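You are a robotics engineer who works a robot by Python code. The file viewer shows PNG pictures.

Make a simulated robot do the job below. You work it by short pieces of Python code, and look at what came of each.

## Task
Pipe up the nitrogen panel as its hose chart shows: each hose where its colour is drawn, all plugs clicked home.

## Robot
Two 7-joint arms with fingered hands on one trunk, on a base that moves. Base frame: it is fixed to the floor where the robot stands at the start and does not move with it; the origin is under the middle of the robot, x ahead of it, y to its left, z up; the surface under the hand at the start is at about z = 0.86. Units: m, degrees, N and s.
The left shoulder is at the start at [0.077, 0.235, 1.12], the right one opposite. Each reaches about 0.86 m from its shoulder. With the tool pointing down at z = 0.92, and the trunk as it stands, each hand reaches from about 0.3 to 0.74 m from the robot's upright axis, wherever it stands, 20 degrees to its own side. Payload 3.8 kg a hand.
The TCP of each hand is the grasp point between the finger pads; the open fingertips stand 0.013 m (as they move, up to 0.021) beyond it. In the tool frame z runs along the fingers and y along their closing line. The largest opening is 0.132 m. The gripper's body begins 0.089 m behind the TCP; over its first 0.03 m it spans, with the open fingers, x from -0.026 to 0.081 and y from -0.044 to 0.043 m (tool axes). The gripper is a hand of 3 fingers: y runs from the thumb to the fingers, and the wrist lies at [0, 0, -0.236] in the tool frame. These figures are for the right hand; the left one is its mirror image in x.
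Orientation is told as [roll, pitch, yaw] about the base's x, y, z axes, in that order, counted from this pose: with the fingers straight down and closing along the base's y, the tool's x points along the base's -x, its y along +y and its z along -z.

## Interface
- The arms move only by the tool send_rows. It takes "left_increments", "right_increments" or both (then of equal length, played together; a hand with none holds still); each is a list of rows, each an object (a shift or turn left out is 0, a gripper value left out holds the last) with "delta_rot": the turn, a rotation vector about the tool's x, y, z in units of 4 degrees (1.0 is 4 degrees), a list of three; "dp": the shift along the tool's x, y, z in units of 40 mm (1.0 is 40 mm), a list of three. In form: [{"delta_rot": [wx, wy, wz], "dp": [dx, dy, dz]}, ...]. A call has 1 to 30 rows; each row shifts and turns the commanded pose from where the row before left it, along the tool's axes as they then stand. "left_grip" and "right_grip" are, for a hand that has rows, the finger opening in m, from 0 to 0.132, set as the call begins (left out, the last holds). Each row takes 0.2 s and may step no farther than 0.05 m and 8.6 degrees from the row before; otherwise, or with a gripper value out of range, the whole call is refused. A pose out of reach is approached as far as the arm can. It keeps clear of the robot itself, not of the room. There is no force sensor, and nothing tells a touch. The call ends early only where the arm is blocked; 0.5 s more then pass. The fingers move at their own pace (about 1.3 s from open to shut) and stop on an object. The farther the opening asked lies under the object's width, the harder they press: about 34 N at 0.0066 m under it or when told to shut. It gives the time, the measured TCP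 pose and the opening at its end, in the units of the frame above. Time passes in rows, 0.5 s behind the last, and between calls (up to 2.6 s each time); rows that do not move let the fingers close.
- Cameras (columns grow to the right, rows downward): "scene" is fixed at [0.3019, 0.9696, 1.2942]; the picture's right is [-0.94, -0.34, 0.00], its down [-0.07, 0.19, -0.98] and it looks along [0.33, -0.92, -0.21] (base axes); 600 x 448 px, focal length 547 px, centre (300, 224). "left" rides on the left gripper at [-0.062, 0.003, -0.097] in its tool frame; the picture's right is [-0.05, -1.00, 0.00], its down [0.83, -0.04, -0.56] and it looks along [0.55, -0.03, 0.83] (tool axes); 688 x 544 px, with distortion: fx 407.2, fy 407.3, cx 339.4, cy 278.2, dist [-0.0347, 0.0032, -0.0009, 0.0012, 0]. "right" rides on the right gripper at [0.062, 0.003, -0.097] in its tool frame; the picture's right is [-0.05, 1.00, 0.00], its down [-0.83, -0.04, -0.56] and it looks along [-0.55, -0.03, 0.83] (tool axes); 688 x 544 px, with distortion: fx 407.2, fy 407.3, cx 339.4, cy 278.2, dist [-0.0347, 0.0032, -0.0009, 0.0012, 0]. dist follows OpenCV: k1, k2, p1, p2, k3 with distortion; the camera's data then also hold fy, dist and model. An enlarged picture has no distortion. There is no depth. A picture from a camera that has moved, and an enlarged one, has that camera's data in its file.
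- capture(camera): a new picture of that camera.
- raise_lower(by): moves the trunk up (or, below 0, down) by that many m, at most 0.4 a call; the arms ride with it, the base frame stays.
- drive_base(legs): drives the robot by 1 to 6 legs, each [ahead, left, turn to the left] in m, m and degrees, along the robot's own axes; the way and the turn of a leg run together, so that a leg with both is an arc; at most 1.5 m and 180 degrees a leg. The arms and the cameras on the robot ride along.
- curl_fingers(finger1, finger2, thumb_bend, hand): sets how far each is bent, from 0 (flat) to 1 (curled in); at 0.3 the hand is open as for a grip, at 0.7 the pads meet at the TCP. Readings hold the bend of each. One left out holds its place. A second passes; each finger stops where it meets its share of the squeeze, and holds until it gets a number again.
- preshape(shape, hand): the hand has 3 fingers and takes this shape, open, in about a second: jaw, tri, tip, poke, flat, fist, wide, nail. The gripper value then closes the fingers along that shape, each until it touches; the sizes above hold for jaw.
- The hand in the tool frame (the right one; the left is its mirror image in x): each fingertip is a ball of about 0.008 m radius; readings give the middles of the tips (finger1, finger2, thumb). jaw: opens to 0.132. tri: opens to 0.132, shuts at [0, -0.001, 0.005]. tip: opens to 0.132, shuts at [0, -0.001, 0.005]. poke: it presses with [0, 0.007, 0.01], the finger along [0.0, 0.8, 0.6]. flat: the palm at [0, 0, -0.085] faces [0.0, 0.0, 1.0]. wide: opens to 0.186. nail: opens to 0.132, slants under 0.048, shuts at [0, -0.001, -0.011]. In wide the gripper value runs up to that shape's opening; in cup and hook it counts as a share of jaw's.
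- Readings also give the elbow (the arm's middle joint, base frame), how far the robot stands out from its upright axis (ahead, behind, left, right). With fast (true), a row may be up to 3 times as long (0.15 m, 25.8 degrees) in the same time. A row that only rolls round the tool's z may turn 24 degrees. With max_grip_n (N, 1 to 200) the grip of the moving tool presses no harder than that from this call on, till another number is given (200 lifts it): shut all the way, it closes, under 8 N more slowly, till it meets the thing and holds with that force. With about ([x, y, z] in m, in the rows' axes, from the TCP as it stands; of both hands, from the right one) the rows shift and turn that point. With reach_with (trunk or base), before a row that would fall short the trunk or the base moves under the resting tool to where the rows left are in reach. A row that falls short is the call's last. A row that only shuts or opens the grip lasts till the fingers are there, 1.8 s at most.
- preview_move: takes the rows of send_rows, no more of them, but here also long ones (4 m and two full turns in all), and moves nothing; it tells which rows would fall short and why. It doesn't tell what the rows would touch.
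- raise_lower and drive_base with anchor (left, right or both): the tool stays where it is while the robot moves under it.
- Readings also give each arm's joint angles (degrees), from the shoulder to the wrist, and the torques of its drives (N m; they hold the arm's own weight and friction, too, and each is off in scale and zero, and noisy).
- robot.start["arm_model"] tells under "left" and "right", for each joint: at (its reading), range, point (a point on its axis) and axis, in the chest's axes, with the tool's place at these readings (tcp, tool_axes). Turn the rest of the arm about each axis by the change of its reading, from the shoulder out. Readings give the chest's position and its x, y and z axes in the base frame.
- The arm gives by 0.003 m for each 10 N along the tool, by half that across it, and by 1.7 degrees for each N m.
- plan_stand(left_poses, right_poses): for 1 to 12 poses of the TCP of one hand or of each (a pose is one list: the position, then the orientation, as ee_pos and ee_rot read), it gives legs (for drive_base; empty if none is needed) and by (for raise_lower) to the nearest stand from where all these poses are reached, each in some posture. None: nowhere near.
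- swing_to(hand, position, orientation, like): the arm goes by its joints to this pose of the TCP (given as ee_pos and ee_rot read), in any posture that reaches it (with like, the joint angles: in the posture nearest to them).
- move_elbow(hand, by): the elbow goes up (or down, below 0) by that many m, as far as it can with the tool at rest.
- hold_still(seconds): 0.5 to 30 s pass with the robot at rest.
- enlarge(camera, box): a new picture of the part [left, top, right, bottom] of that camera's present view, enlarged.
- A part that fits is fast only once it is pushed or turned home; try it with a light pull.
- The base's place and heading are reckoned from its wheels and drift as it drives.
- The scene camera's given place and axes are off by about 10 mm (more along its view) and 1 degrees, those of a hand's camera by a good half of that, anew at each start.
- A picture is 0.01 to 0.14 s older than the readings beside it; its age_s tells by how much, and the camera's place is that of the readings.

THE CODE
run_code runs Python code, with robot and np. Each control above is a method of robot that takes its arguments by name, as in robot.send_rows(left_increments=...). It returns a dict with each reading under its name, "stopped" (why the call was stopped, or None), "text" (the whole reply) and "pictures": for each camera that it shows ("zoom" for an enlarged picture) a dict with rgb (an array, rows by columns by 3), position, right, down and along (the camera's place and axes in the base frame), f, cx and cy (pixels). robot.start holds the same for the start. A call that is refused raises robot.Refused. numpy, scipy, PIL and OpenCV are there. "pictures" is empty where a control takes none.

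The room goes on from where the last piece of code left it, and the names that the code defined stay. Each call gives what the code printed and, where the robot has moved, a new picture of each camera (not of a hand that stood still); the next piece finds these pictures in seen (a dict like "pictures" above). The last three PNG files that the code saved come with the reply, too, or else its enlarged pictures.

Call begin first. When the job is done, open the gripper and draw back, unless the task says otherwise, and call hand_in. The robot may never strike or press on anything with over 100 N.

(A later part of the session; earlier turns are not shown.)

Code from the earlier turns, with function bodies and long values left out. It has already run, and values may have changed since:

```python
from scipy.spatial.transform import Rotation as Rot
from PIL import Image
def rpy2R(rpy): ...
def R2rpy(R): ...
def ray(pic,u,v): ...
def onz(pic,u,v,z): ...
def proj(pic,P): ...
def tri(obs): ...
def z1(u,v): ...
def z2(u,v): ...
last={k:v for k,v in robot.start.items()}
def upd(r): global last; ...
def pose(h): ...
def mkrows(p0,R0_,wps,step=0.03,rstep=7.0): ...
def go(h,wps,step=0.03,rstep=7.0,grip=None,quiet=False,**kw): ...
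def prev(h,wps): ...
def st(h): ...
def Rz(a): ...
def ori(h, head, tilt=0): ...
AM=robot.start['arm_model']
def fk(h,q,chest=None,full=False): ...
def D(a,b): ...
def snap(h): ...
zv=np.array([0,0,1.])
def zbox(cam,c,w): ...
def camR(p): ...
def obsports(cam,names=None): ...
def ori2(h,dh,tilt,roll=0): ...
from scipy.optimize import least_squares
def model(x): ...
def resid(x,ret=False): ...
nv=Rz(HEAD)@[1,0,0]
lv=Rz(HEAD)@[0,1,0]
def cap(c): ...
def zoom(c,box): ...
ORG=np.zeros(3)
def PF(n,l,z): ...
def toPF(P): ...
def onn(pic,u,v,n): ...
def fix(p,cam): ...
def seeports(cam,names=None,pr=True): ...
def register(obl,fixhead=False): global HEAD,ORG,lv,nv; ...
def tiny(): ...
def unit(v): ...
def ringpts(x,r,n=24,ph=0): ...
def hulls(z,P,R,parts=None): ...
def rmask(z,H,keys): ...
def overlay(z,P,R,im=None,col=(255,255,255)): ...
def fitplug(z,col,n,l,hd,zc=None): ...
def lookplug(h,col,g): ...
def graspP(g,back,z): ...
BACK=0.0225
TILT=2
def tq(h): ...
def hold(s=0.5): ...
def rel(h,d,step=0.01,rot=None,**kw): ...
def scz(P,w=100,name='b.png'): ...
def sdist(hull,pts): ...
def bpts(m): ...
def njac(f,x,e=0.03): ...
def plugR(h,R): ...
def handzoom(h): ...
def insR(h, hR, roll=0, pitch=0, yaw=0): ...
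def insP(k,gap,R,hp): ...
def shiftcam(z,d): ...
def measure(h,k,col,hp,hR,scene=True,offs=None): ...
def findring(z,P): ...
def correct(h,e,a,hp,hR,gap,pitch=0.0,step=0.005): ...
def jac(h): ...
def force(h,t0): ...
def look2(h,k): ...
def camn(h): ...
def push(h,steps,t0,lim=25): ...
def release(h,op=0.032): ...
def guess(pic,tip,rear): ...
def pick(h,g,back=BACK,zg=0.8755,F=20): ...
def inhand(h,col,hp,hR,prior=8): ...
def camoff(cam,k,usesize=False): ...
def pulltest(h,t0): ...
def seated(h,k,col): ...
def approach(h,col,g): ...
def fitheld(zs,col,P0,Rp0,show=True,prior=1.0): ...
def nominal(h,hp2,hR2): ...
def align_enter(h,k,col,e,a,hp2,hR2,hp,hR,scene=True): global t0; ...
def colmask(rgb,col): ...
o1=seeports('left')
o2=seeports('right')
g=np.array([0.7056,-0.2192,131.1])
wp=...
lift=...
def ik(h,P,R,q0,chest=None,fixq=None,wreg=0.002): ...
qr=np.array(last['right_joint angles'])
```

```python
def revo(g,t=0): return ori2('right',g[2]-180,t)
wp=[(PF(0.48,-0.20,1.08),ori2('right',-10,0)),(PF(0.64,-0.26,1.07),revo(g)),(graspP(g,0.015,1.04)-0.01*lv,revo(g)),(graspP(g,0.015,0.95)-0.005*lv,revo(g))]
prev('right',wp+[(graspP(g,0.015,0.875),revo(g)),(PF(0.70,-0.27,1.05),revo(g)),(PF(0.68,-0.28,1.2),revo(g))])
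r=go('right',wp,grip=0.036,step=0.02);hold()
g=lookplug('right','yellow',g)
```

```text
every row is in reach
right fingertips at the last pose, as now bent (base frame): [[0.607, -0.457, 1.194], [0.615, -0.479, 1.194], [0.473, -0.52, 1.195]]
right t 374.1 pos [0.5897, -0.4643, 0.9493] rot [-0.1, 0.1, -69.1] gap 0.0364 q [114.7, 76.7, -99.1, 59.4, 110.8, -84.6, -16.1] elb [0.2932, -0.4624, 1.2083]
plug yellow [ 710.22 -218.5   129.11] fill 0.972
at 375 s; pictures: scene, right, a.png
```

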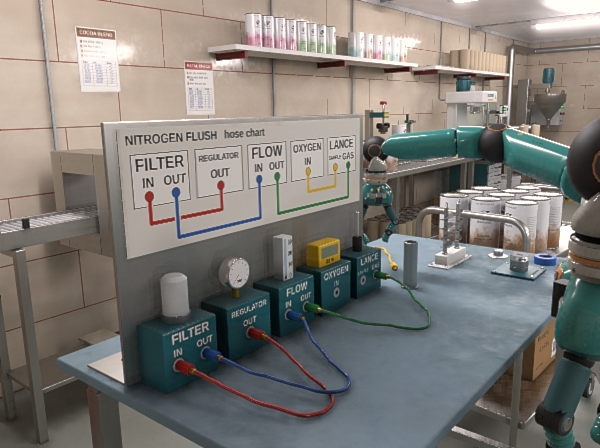

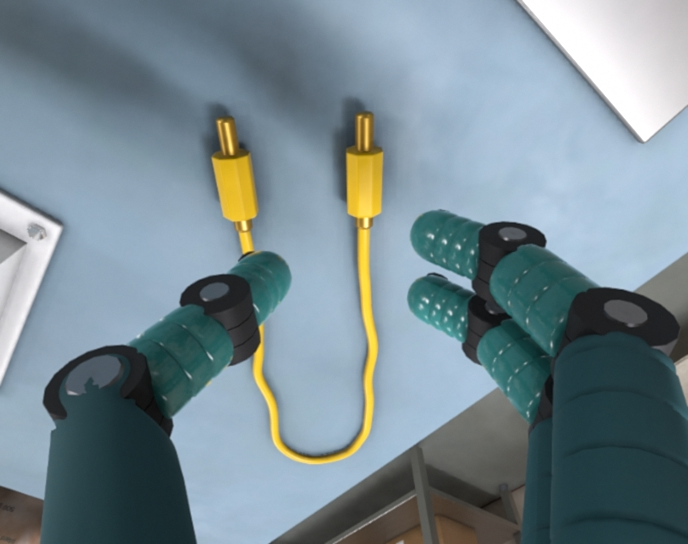

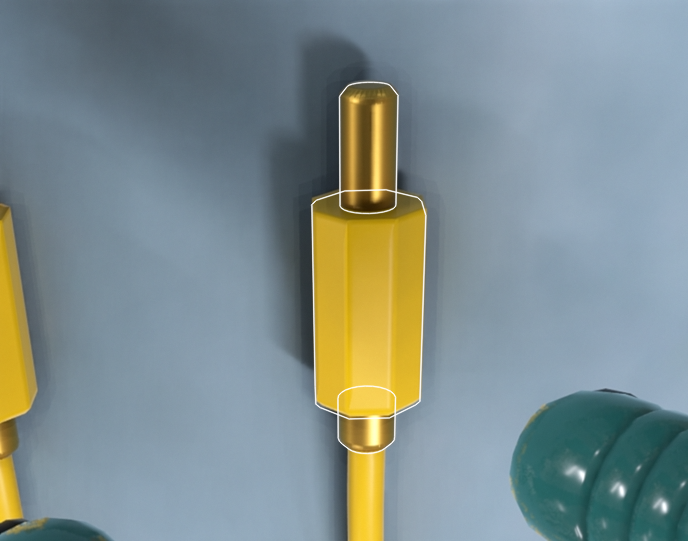

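```python
go('right',[(graspP(g,0.015,0.897),revo(g))],grip=0.034,step=0.012);hold()
g=lookplug('right','yellow',g)
go('right',[(graspP(g,0.015,0.881),revo(g))],step=0.006);hold()
go('right',[(graspP(g,0.015,0.8755),revo(g))],step=0.003);print(toPF(pose('right')[0]),toPF(graspP(g,0.015,0.8755)))
upd(robot.send_rows(right_increments=[{}],right_grip=0.0,max_grip_n=20));hold();print(last['right_finger_gap'],last['right_fingertips'])
rel('right',[0,0,0.04],step=0.008);hold()
```

```text
right t 376.0 pos [0.6009, -0.4607, 0.8963] rot [0.2, 0.2, -71.0] gap 0.0348 q [108.5, 73.8, -98.1, 57.8, 110.7, -79.1, -14.4] elb [0.3033, -0.4564, 1.1789]
plug yellow [ 710.12 -216.99  129.18] fill 0.976
right t 377.4 pos [0.5981, -0.4589, 0.8818] rot [0.2, -0.4, -71.0] gap 0.0348 q [109.3, 74.2, -101.5, 59.9, 111.7, -76.2, -13.6] elb [0.3045, -0.4595, 1.1778]
right t 379.2 pos [0.5985, -0.4593, 0.875] rot [-0.4, 0.2, -71.0] gap 0.0348 q [108.2, 73.2, -101.2, 58.1, 112.3, -76.3, -14.6] elb [0.3068, -0.4569, 1.1695]
[ 0.7195 -0.228   0.875 ] [ 0.7196 -0.2286  0.8755]
0.0134 [[0.0119, 0.0136, 0.005], [-0.0118, 0.0132, 0.0057], [0.0007, -0.0137, 0.003]]
right t 382.7 pos [0.5978, -0.4619, 0.9152] rot [-0.4, 0.2, -71.0] gap 0.0134 q [111.7, 74.6, -99.6, 57.9, 111.4, -81.4, -14.7] elb [0.303, -0.4572, 1.1883]
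at 383 s; pictures: scene, right, a.png
```

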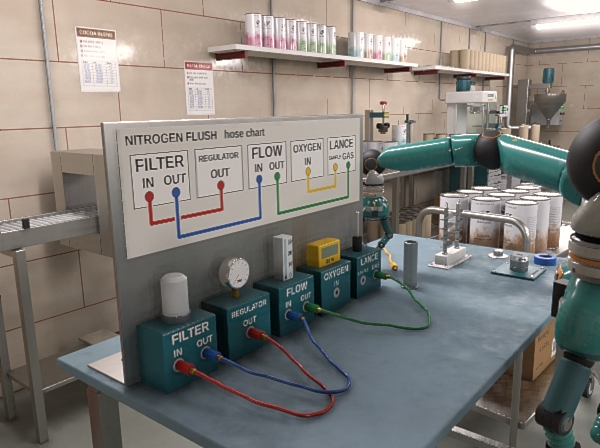

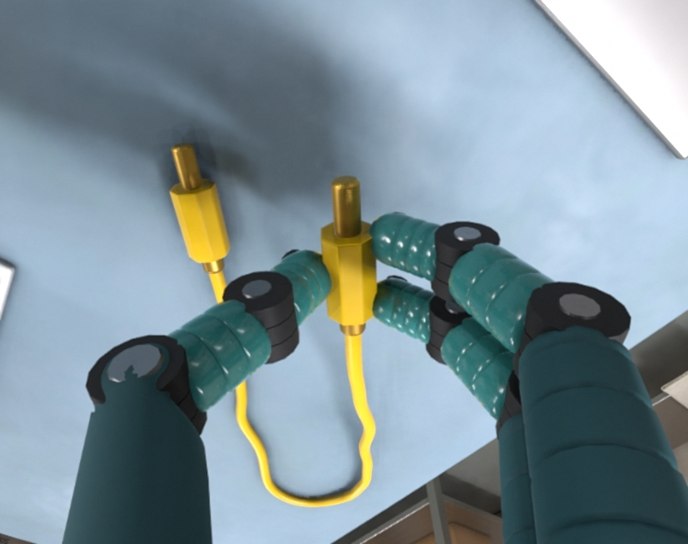

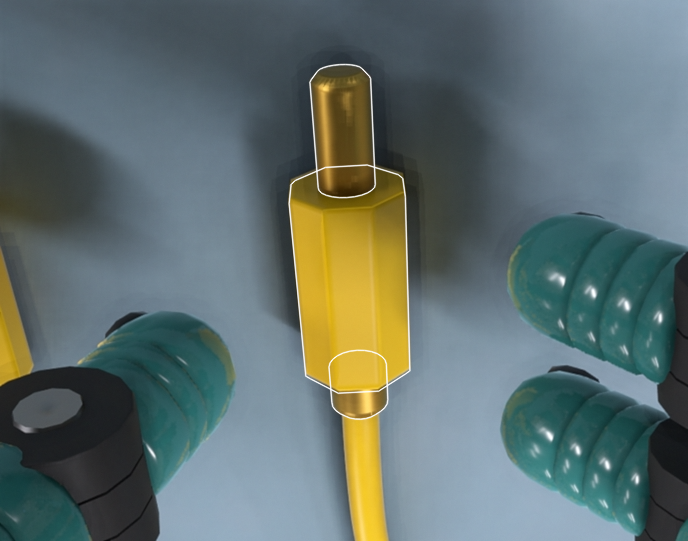

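```python
go('right',[(PF(0.71,-0.24,1.02),revo(g)),(PF(0.69,-0.245,1.15),ori2('right',-35,0))],step=0.012);hold()
Image.fromarray(zoom('scene',[330,100,570,320])['rgb']).save('a.png')
```

```text
right t 387.5 pos [0.5629, -0.4648, 1.1496] rot [0.2, 0.0, -55.2] gap 0.0135 q [134.3, 73.8, -95.2, 43.9, 105.5, -110.3, -36.1] elb [0.2861, -0.4313, 1.2729]
at 388 s; pictures: scene, right, a.png
```

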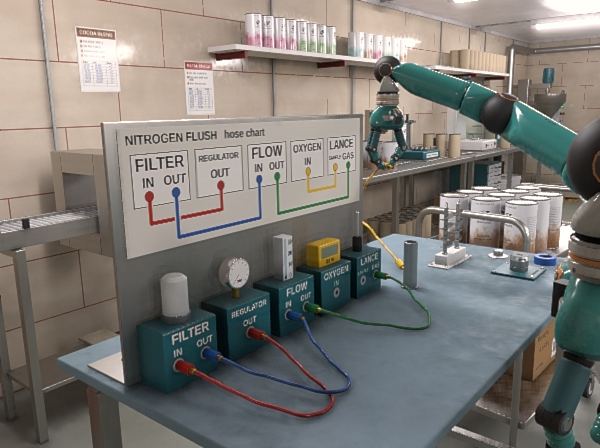

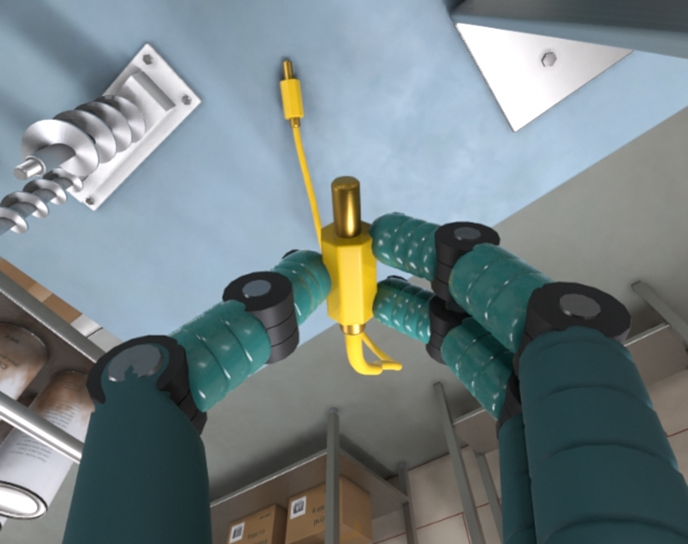

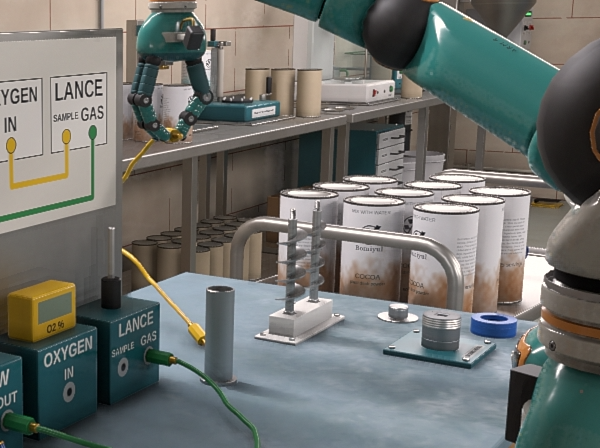

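```python
go('right',[(PF(0.62,-0.26,1.19),ori2('right',-20,12)),(PF(0.54,-0.26,1.20),ori2('right',-15,15))],step=0.01);hold()
Image.fromarray(zoom('scene',[330,100,570,320])['rgb']).save('a.png')
```

```text
right t 392.7 pos [0.4191, -0.4298, 1.2001] rot [-0.2, -14.7, -34.8] gap 0.0123 q [150.5, 101.4, -88.5, 98.9, 103.8, -115.6, -26.9] elb [0.1541, -0.5186, 1.2632]
at 393 s; pictures: scene, right, a.png
```

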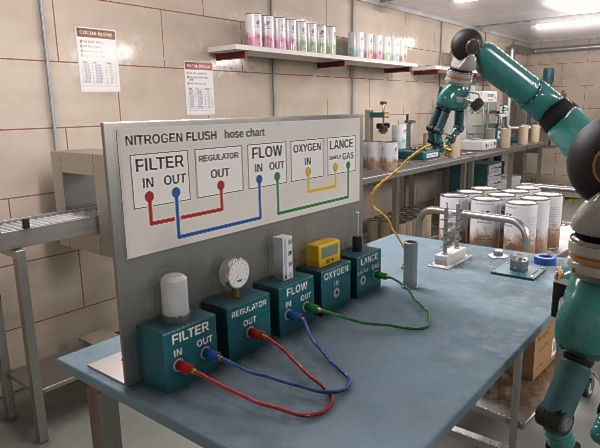

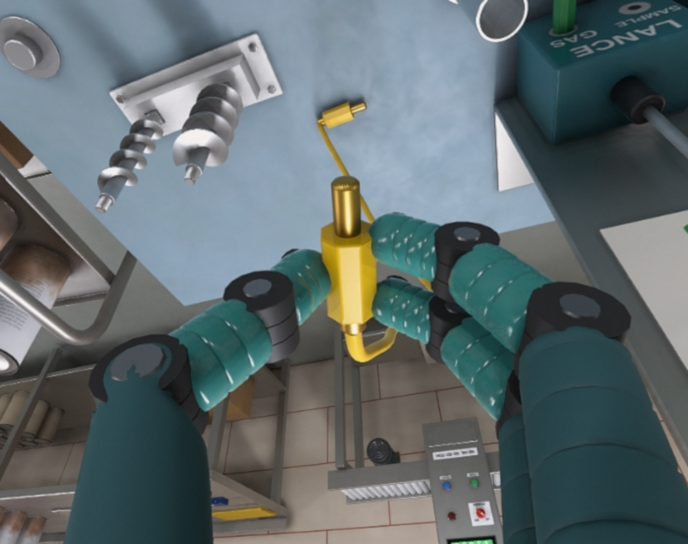

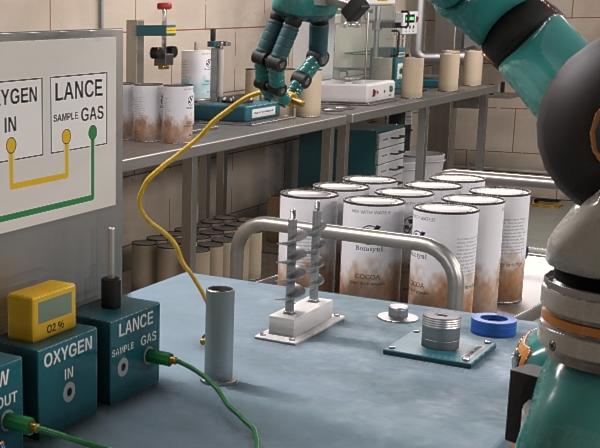

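```python
wp=[(PF(0.44,-0.26,1.17),ori2('right',-15,10)),(PF(0.36,-0.25,1.14),ori2('right',-15,5))]
prev('right',wp)
go('right',wp,step=0.01);hold()
Image.fromarray(zoom('scene',[330,100,570,320])['rgb']).save('a.png')
```

```text
right hand would fall short: row 1, 2 (row 1: joint 1, 6 at its end (1 is at the shoulder); short by 0.068 m and 3.0 degrees; another posture of the arm reaches the last pose; with reach_with the robot looks for a place from which the rows are in reach)
right fingertips at the last pose, as now bent (base frame): [[0.252, -0.339, 1.134], [0.271, -0.353, 1.136], [0.246, -0.368, 1.136]]
right t 395.0 pos [0.3855, -0.4141, 1.1885] rot [0.1, -13.1, -34.9] gap 0.0123 q [166.2, 105.0, -103.4, 106.4, 108.2, -115.5, -21.9] elb [0.1332, -0.5268, 1.2576]
at 396 s; pictures: scene, right, a.png
```

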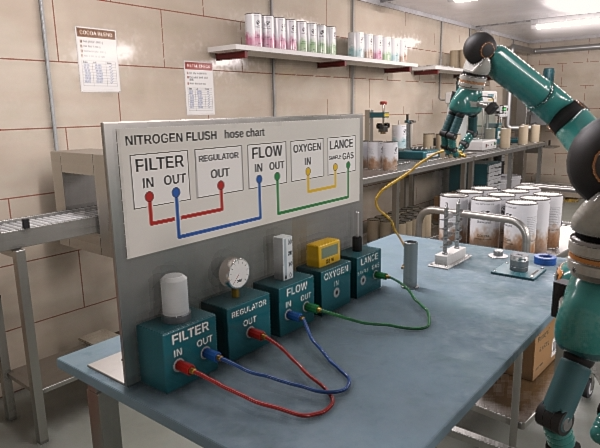

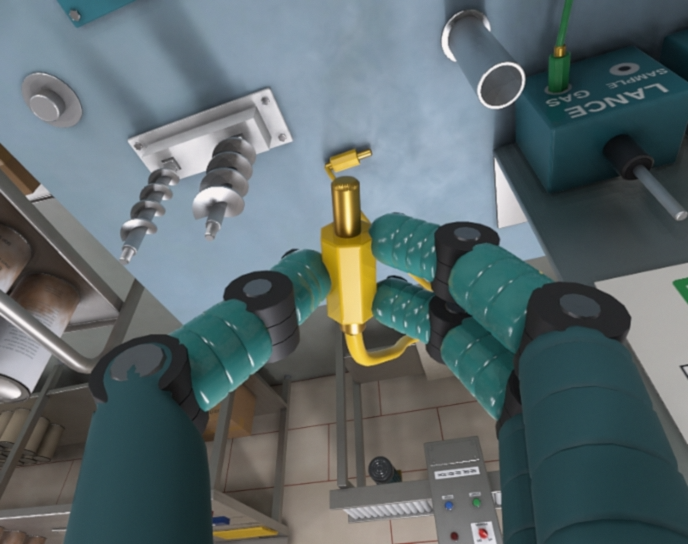

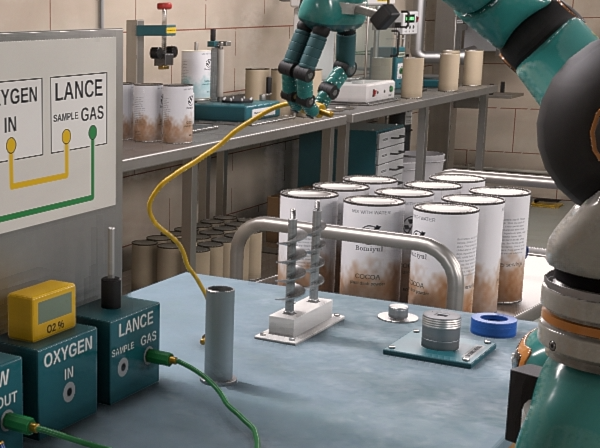

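```python
def ok(h,wps,txt=False):
    p,R=pose(h);rows=mkrows(p,R,wps,0.05,12)
    t=robot.preview_move(**{h+'_increments':rows[:30]})['text'].split('\n')[0]
    if txt: print(t)
    return t.startswith('every')
for z in (1.14,1.11,1.08,1.05):
    for t in (0,-10,10):
        print(z,t,ok('right',[(PF(0.48,-0.26,z+0.02),ori2('right',-15,t)),(PF(0.33,-0.24,z),ori2('right',-15,t))]))
```

```text
1.14 0 False
1.14 -10 False
1.14 10 False
1.11 0 True
1.11 -10 False
1.11 10 True
1.08 0 True
1.08 -10 True
1.08 10 False
1.05 0 False
1.05 -10 True
1.05 10 False
at 396 s; pictures: scene
```

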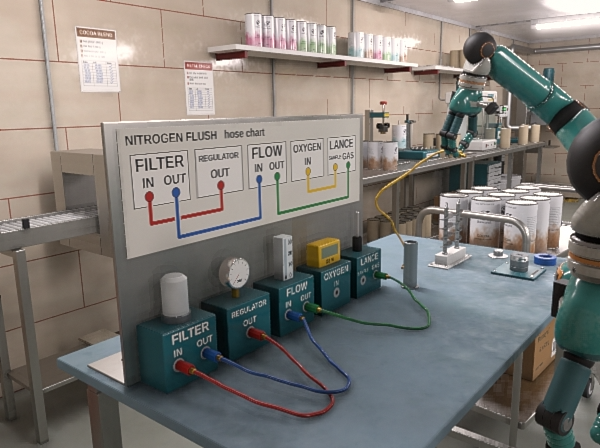

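```python
wpA=[(PF(0.55,-0.27,1.23),ori2('right',-15,35)),(PF(0.57,-0.27,1.33),ori2('right',-15,58)),(PF(0.57,-0.27,1.45),ori2('right',-15,75))]
ok('right',wpA,True)
ok('right',wpA+[(PF(0.48,-0.22,1.47),ori2('right',-5,75)),(PF(0.46,-0.05,1.45),ori2('right',0,75))],True)
```

```text
every row is in reach
right hand would fall short: row 11, 12, 13, 14 (row 11: joint 1, 6 at its end (1 is at the shoulder); short by 0.007 m and 0.0 degrees; another posture of the arm reaches the last pose; with reach_with the robot looks for a place from which the rows are in reach)
at 396 s; pictures: scene
```

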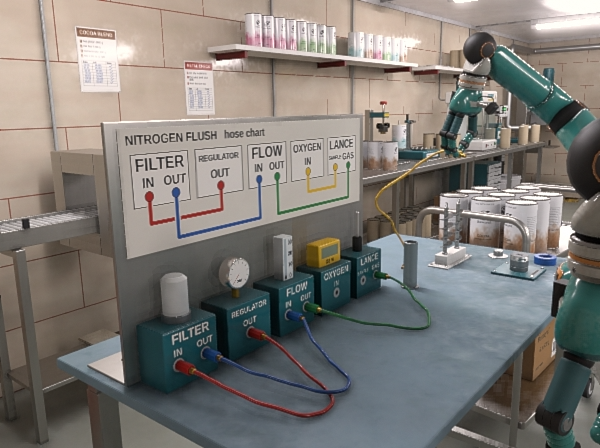

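```python
wp=[(PF(0.55,-0.27,1.23),ori2('right',-15,33)),(PF(0.56,-0.27,1.34),ori2('right',-15,55))]
if ok('right',wp,True): go('right',wp,step=0.008,rstep=2);hold(1.0)
Image.fromarray(zoom('scene',[290,20,590,320])['rgb']).save('a.png')
```

```text
every row is in reach
right t 400.7 pos [0.4349, -0.4456, 1.3396] rot [0.1, -55.0, -34.6] gap 0.0125 q [156.2, 100.7, -75.7, 109.0, 74.7, -113.7, -31.5] elb [0.1451, -0.5147, 1.2749]
at 402 s; pictures: scene, right, a.png
```

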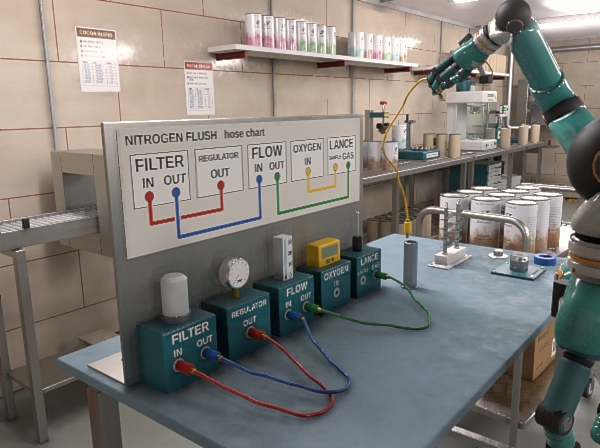

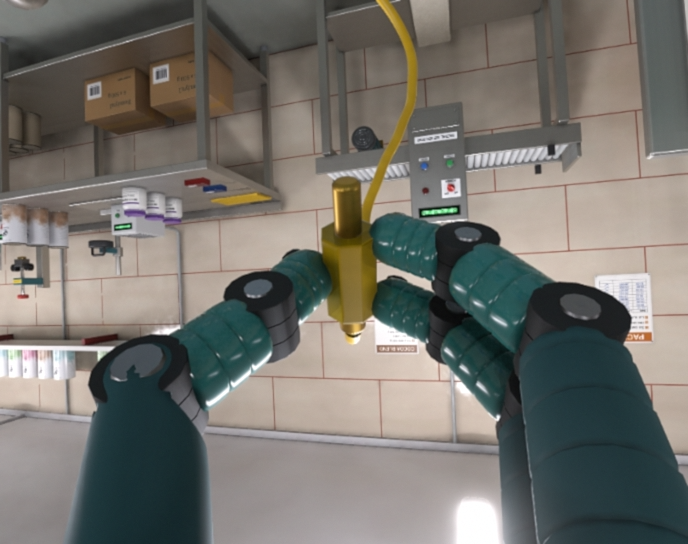

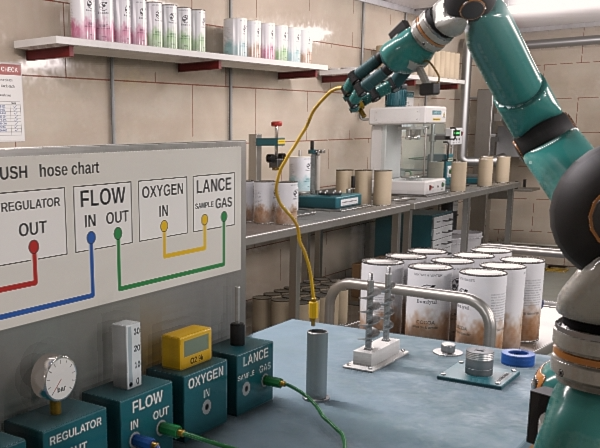

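```python
s_=cap('scene')
def onl(pic,u,v,l):
    o,d=ray(pic,u,v);return o+d*(l-(o-ORG)@lv)/(d@lv)
for l in (-0.26,-0.29): print(toPF(onl(s_,408,237,l)),toPF(onl(s_,382,145,l)))
for z in (1.42,1.45):
  for (n1,l1,h1,t1),(n2,l2,h2,t2) in [((0.52,-0.18,-35,55),(0.47,-0.03,-45,50)),((0.52,-0.2,-10,55),(0.45,-0.05,-10,50)),((0.52,-0.17,-50,50),(0.47,-0.0,-70,40)),((0.52,-0.2,0,65),(0.46,-0.08,20,65))]:
    wp=[(PF(0.57,-0.26,z),ori2('right',-15,62)),(PF(n1,l1,z),ori2('right',h1,t1)),(PF(n2,l2,z),ori2('right',h2,t2))]
    print(z,h1,h2,end=' ');ok('right',wp,True)
```

```text
[ 0.6224 -0.26    0.9603] [ 0.7058 -0.26    1.1986]
[ 0.638  -0.29    0.9525] [ 0.7234 -0.29    1.1964]
1.42 -35 -45 right hand would fall short: row 3, 4, 5, 6, 7, 8 (row 3: joint 1, 6 at its end (1 is at the shoulder); short by 0.033 m and 7.0 degrees; another posture of the arm reaches the last pose; with reach_with the robot looks for a place from which the rows are in reach)
1.42 -10 -10 right hand would fall short: row 3, 4, 5, 6, 7, 8 (row 3: joint 1, 6 at its end (1 is at the shoulder); short by 0.008 m and 1.0 degrees; another posture of the arm reaches the last pose; with reach_with the robot looks for a place from which the rows are in reach)
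1.42 -50 -70 right hand would fall short: row 3, 4, 5, 6, 7, 8, 9, 10 (row 3: joint 1, 6 at its end (1 is at the shoulder); short by 0.015 m and 5.0 degrees; no clear posture reaches the last pose from here; it does with the base 0.141 m ahead and 0.141 to the left; it does with the tool turned by [0.0, -23.0, 19.0] degrees about the base axes; with reach_with the robot looks for a place from which the rows are in reach)
1.42 0 20 every row is in reach
1.45 -35 -45 right hand would fall short: row 4, 5, 6, 7, 8, 9 (row 4: joint 1, 6 at its end (1 is at the shoulder); short by 0.039 m and 8.0 degrees; another posture of the arm reaches the last pose; with reach_with the robot looks for a place from which the rows are in reach)
1.45 -10 -10 right hand would fall short: row 4, 5, 6, 7, 8, 9 (row 4: joint 1, 6 at its end (1 is at the shoulder); short by 0.021 m and 2.0 degrees; another posture of the arm reaches the last pose; with reach_with the robot looks for a place from which the rows are in reach)
1.45 -50 -70 right hand would fall short: row 4, 5, 6, 7, 8, 9, 10, 11 (row 4: joint 1, 6 at its end (1 is at the shoulder); short by 0.02 m and 7.0 degrees; no clear posture reaches the last pose from here; it does with the base 0.141 m ahead and 0.141 to the left; it does with the tool turned by [0.0, -23.0, 19.0] degrees about the base axes; with reach_with the robot looks for a place from which the rows are in reach)
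1.45 0 20 every row is in reach
at 402 s; pictures: scene
```

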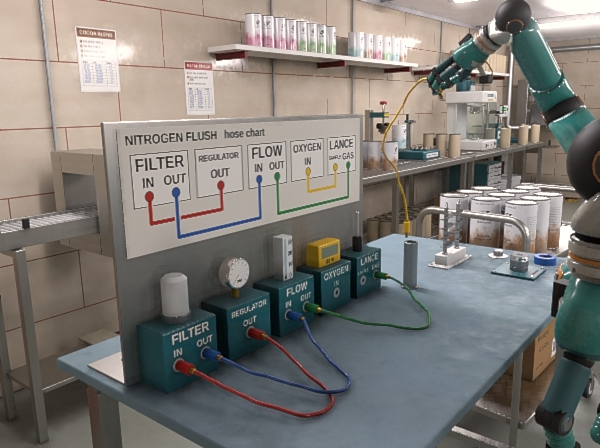

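```python
wp1=[(PF(0.56,-0.26,1.42),ori2('right',-10,62)),(PF(0.50,-0.24,1.42),ori2('right',5,62)),(PF(0.43,-0.13,1.42),ori2('right',30,60))]
wp2=[(PF(0.38,-0.02,1.40),ori2('right',60,55)),(PF(0.35,0.06,1.34),ori2('right',80,48))]
wp3=[(PF(0.35,0.03,1.24),ori2('right',85,35)),(PF(0.35,-0.04,1.13),ori2('right',90,18)),(PF(0.36,-0.12,1.0),ori2('right',90,0)),(PF(0.38,-0.19,0.90),ori2('right',90,0))]
if ok('right',wp1+wp2,True):
    go('right',wp1,step=0.008,rstep=2);hold(1.0)
    ok('right',wp2+wp3,True)
Image.fromarray(zoom('scene',[290,20,590,320])['rgb']).save('a.png')
```

```text
every row is in reach
right t 410.2 pos [0.3617, -0.2673, 1.4226] rot [0.3, -60.0, 9.8] gap 0.0125 q [157.3, 92.3, -51.3, 107.2, 101.7, -106.7, -43.2] elb [0.1632, -0.4934, 1.3094]
right hand would fall short: row 17, 18, 19 (row 17: joint 4, 6 at its end (1 is at the shoulder); short by 0.007 m and 0.0 degrees; another posture of the arm reaches the last pose; with reach_with the robot looks for a place from which the rows are in reach)
at 412 s; pictures: scene, right, a.png
```

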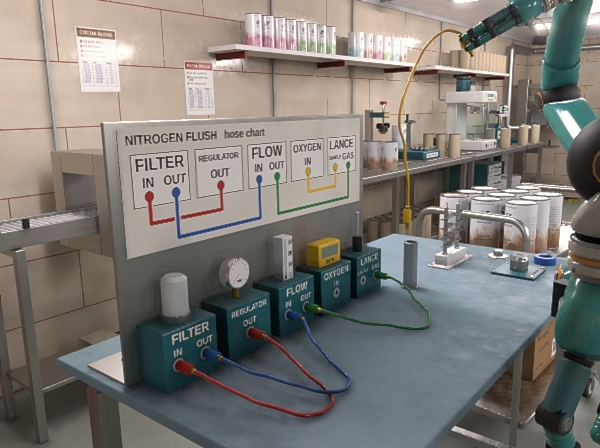

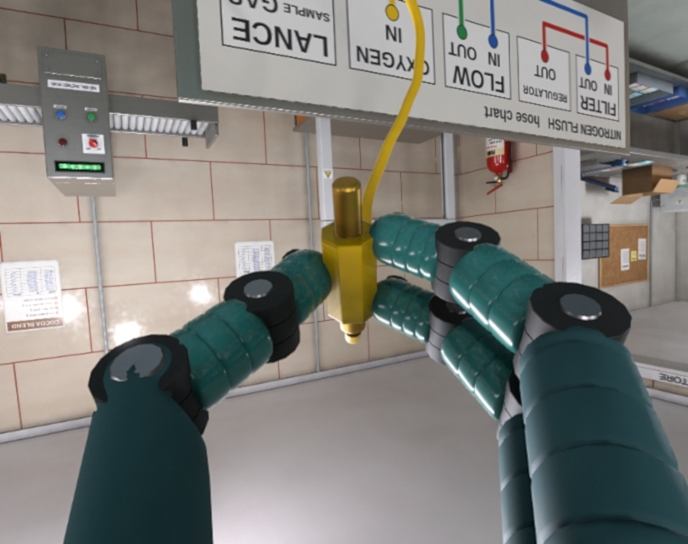

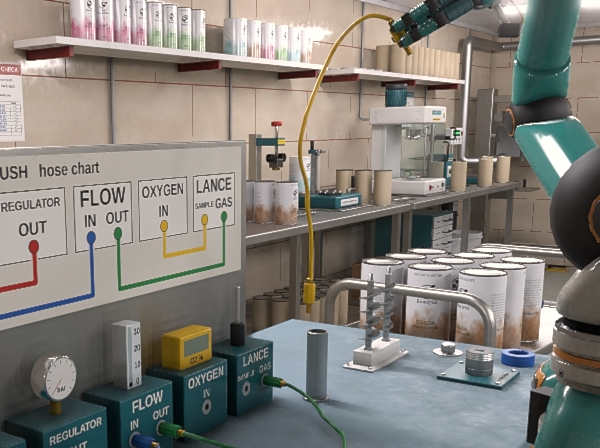

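```python
wp3=[(PF(0.35,0.03,1.24),ori2('right',85,35)),(PF(0.37,-0.04,1.13),ori2('right',92,18)),(PF(0.40,-0.11,1.0),ori2('right',100,0)),(PF(0.44,-0.17,0.90),ori2('right',105,0))]
if ok('right',wp2+wp3,True):
    go('right',wp2,step=0.008,rstep=2);hold(2.0)
s_=cap('scene')
Image.fromarray(zoom('scene',[290,20,590,400])['rgb']).save('a.png')
```

```text
every row is in reach
right t 419.0 pos [0.3492, -0.0625, 1.339] rot [-0.1, -47.9, 60.0] gap 0.0121 q [141.5, 77.9, -48.0, 108.8, 124.6, -81.8, -65.6] elb [0.2473, -0.4449, 1.3053]
at 421 s; pictures: scene, right, a.png
```

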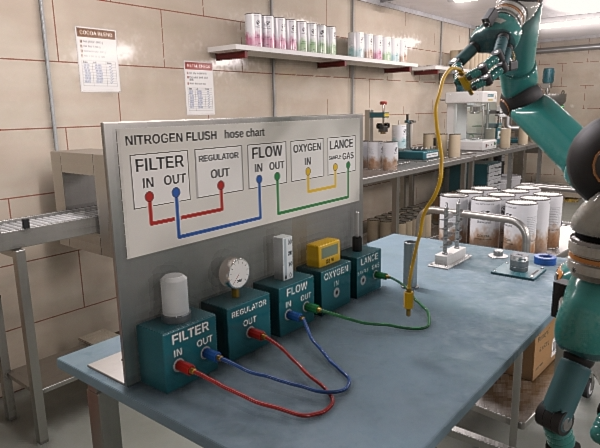

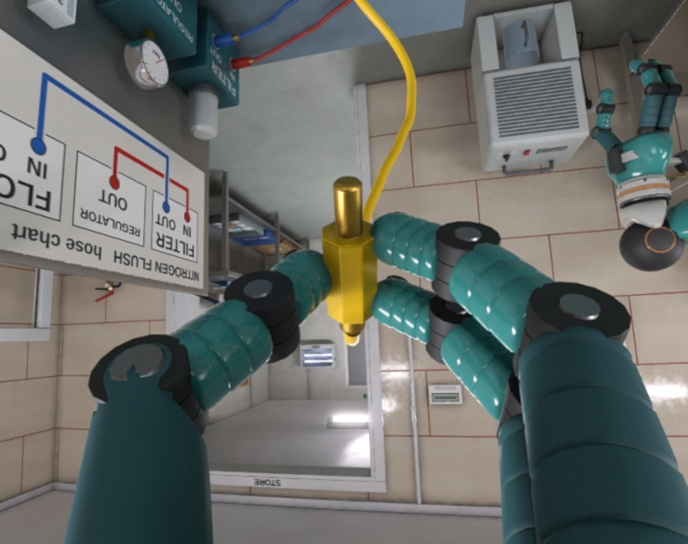

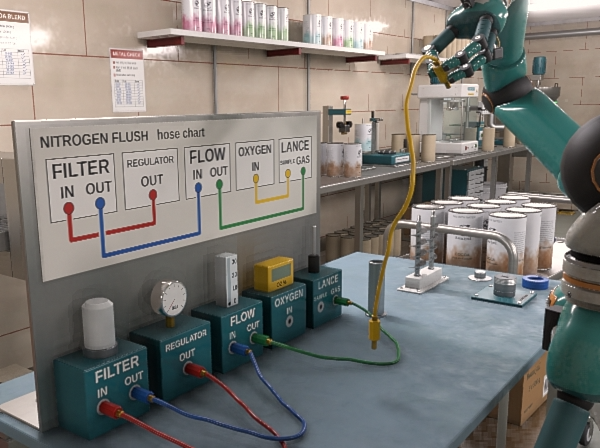

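```python
print([toPF(onl(s_,409,316,l)) for l in (0.11,0.15)])
go('right',wp3[:2],step=0.008,rstep=2);hold(0.5)
Image.fromarray(cap('scene')['rgb']).save('a.png')
```

```text
[array([0.4235, 0.11  , 0.9025]), array([0.403 , 0.15  , 0.9199])]
right t 428.2 pos [0.3368, -0.162, 1.129] rot [-0.2, -18.4, 72.3] gap 0.0121 q [120.7, 89.5, -52.6, 127.7, 128.9, -89.3, -86.6] elb [0.2245, -0.4973, 1.246]
at 429 s; pictures: scene, right, a.png
```

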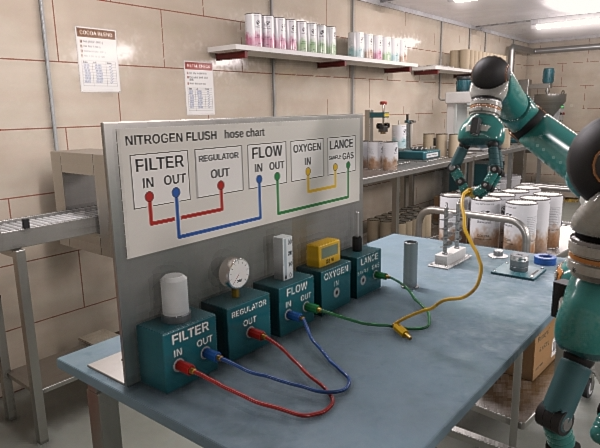

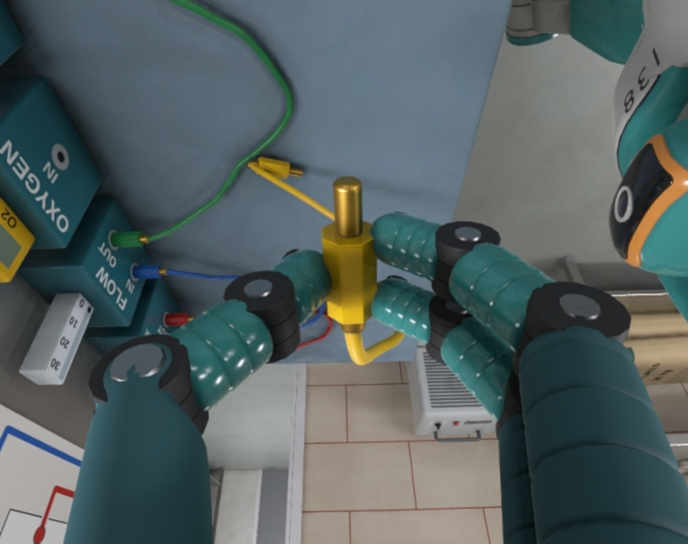

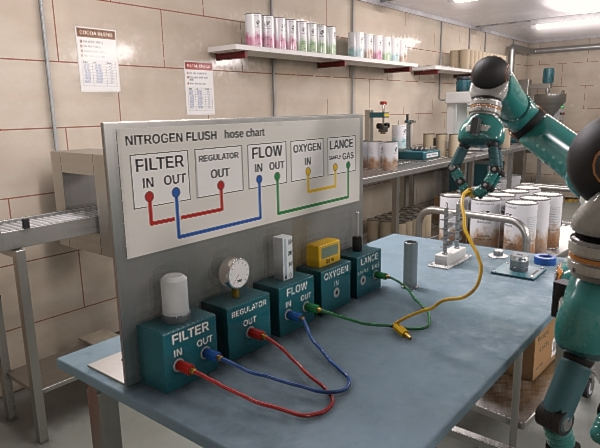

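```python
wp=[(PF(0.40,-0.12,1.0),ori2('right',100,0)),(PF(0.43,-0.19,0.90),ori2('right',105,0))]
if ok('right',wp,True): go('right',wp,step=0.008,rstep=2);hold(0.5)
```

```text
every row is in reach
right t 436.5 pos [0.3403, -0.3258, 0.8989] rot [0.2, 0.5, 84.9] gap 0.0122 q [89.3, 106.2, -70.3, 137.6, 97.7, -76.5, -120.9] elb [0.1478, -0.5416, 1.2057]
at 437 s; pictures: scene, right
```

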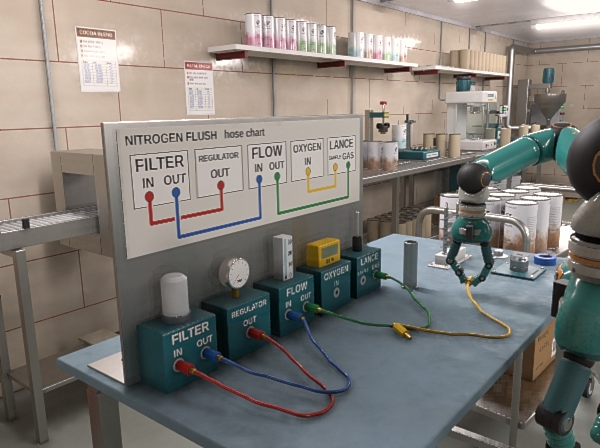

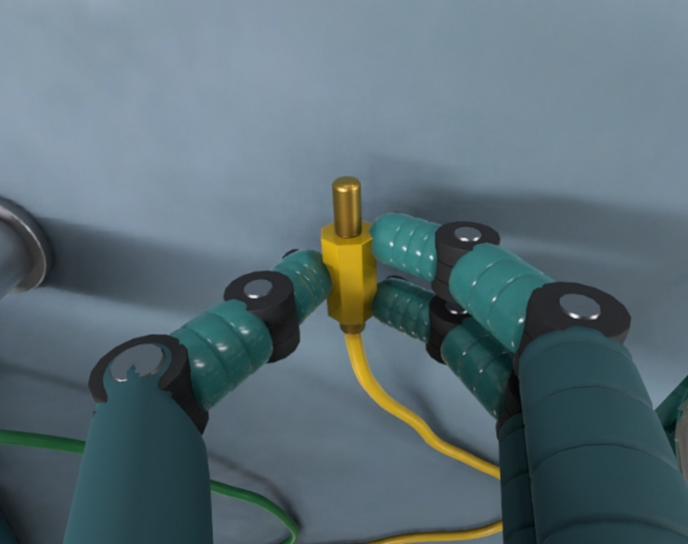

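```python
go('right',[(PF(0.435,-0.19,0.885),ori2('right',120,0)),(PF(0.435,-0.19,0.876),ori2('right',120,0))],step=0.005,rstep=3);hold()
upd(robot.send_rows(right_increments=[{}],right_grip=0.036));hold()
rel('right',[0,0,0.03],step=0.008);hold()
g=np.array([0.435+0.015*np.cos(np.radians(-60)),-0.19+0.015*np.sin(np.radians(-60)),-60]);g=lookplug('right','yellow',g)
wp=[(PF(0.43,-0.18,0.95),ori2('right',110,0)),(PF(0.43,-0.18,0.95),ori2('right',20,0)),(graspP(g,BACK,0.93),ori2('right',g[2],TILT))]
if ok('right',wp,True): go('right',wp,step=0.015);hold()
g=lookplug('right','yellow',g)
```

```text
right t 439.1 pos [0.3434, -0.3278, 0.8749] rot [0.1, 0.0, 99.9] gap 0.0122 q [85.9, 104.7, -71.5, 136.7, 93.9, -73.2, -135.8] elb [0.1526, -0.5408, 1.1939]
right t 442.5 pos [0.343, -0.3269, 0.9057] rot [0.1, 0.0, 99.9] gap 0.036 q [88.8, 106.5, -68.3, 136.6, 99.2, -77.1, -137.1] elb [0.1423, -0.5404, 1.2065]
plug yellow [ 440.95 -202.02  -59.18] fill 0.975
every row is in reach
right t 449.2 pos [0.3407, -0.3182, 0.9284] rot [-0.2, -1.6, -79.2] gap 0.0359 q [89.6, 104.8, -63.6, 137.6, 101.3, -82.2, 45.5] elb [0.1553, -0.5404, 1.2071]
plug yellow [ 441.58 -201.47  -58.92] fill 0.969
at 450 s; pictures: scene, right, a.png
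```

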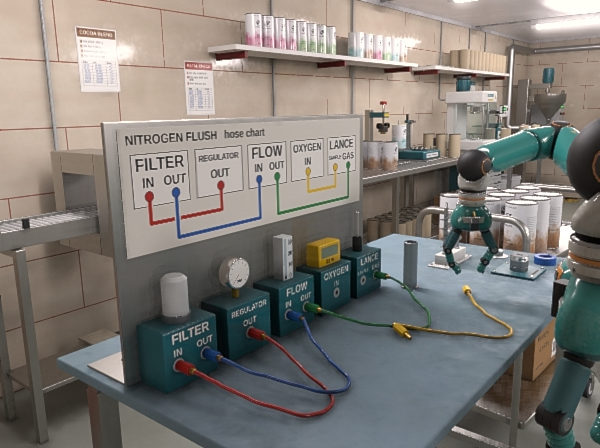

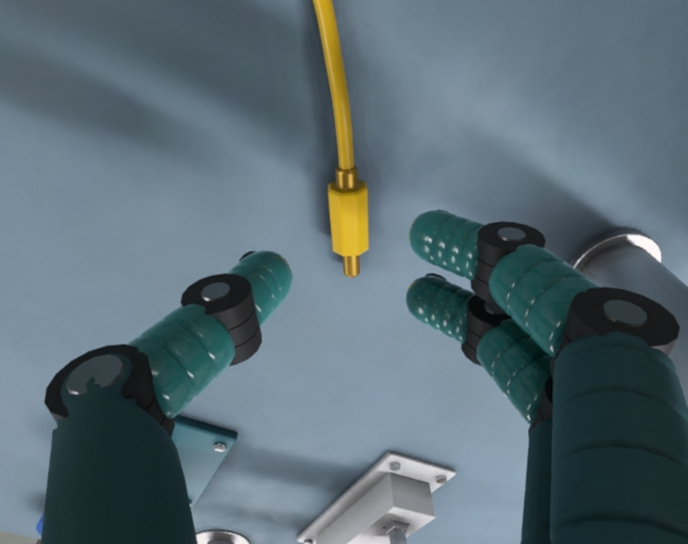

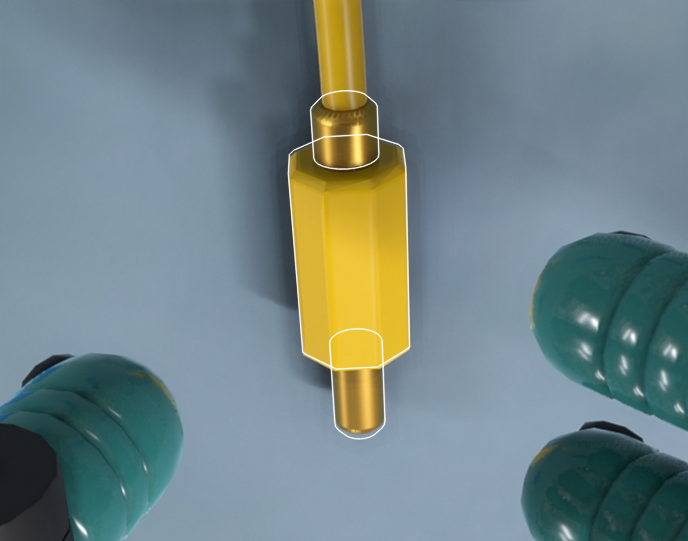

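```python
g=approach('right','yellow',g)
hp,hR=pick('right',g)
rel('right',[0,0,0.03],step=0.008);hold()
hp2,hR2=inhand('right','yellow',hp,hR,prior=4)
hp,hR=nominal('right',hp2,hR2)
Ri=insR('right',hR,pitch=0.5)
wp=[(PF(0.455,-0.14,0.935),ori2('right',-45,0)),(PF(0.49,-0.05,0.94),ori2('right',-15,0)),(insP('LS',0.045,Ri,hp)+0.015*zv,Ri),(insP('LS',0.02,Ri,hp),Ri)]
if ok('right',wp,True):
    go('right',wp,step=0.01,rstep=3);hold()
    e,a,hp2,hR2=measure('right','LS','yellow',hp,hR)
```

```text
plug yellow [ 440.78 -202.19  -58.99] fill 0.977
at [ 0.43   -0.1838  0.8753] want [ 0.4292 -0.1829  0.8755]
gap 0.0116 [[0.0121, 0.0117, 0.0047], [-0.0114, 0.0158, 0.0046], [-0.0002, -0.0118, 0.0033]]
right t 456.5 pos [0.3425, -0.3182, 0.9063] rot [0.0, -2.2, -79.2] gap 0.0116 q [86.0, 103.5, -64.2, 138.1, 96.9, -79.9, 46.6] elb [0.1561, -0.5395, 1.1976]
held fit [ 1.67  0.38 -1.07 -3.7   2.65 -3.22] inliers 220 / 410
in tool [-0.0232  0.0007  0.0094] [-0.9951 -0.0541  0.0826]
every row is in reach
right t 462.7 pos [0.5114, -0.2235, 0.9055] rot [0.2, -2.2, -16.8] gap 0.0116 q [95.4, 69.4, -65.7, 103.7, 90.7, -89.8, -16.8] elb [0.3163, -0.457, 1.1351]
right LS size-based err mm [ 0.1  1.7 -0.6] on face [-0.   1.7 -0.6]
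held fit [ 0.74  1.28 -0.32 -4.85  3.61  0.04] inliers 223 / 778
tip-port mm (n,l,z) [-21.96  -1.56  -1.67] yaw 0.0 pitch -3.3 dh [-0.6 -1.5  0.6]
in tool [-0.024   0.002   0.0086] [-0.9937 -0.0557  0.0977]
at 463 s; pictures: scene, right, a.png
```

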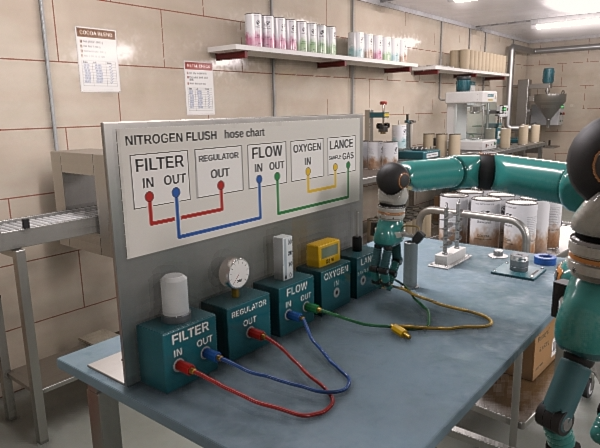

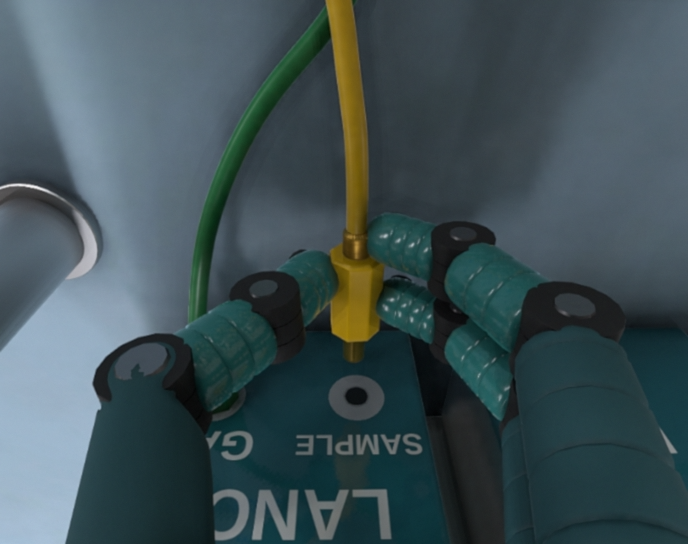

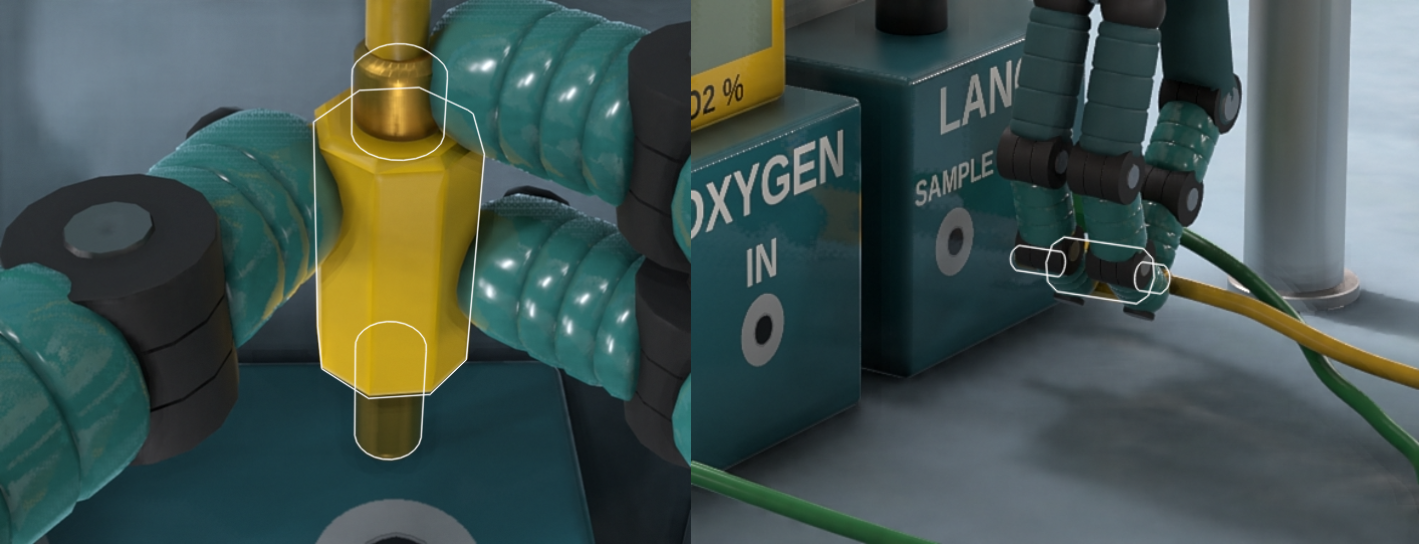

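```python
correct('right',e*np.array([1,1,0.7]),unit(nv+0.6*(a-nv)),hp2,hR2,0.006);hold()
e,a,hp2,hR2=measure('right','LS','yellow',hp,hR,scene=False)
look2('right','LS')
```

```text
right t 464.2 pos [0.529, -0.2271, 0.906] rot [-0.1, -4.5, -16.8] gap 0.0116 q [95.7, 68.5, -65.9, 101.7, 88.2, -89.4, -17.9] elb [0.3177, -0.4479, 1.1417]
right LS size-based err mm [-1.   2.   0.8] on face [-0.  2. -0.]
held fit [  9.55   0.81  -7.05 -18.36 -15.86  -2.61] inliers 175 / 637
tip-port mm (n,l,z) [ 4.79  0.36 -1.94] yaw 0.0 pitch 18.2 dh [ 0.3 -2.2 -0.8]
in tool [-0.0325  0.001   0.0157] [-0.9688 -0.0528 -0.242 ]
at 465 s; pictures: scene, right, a.png, b.png
```

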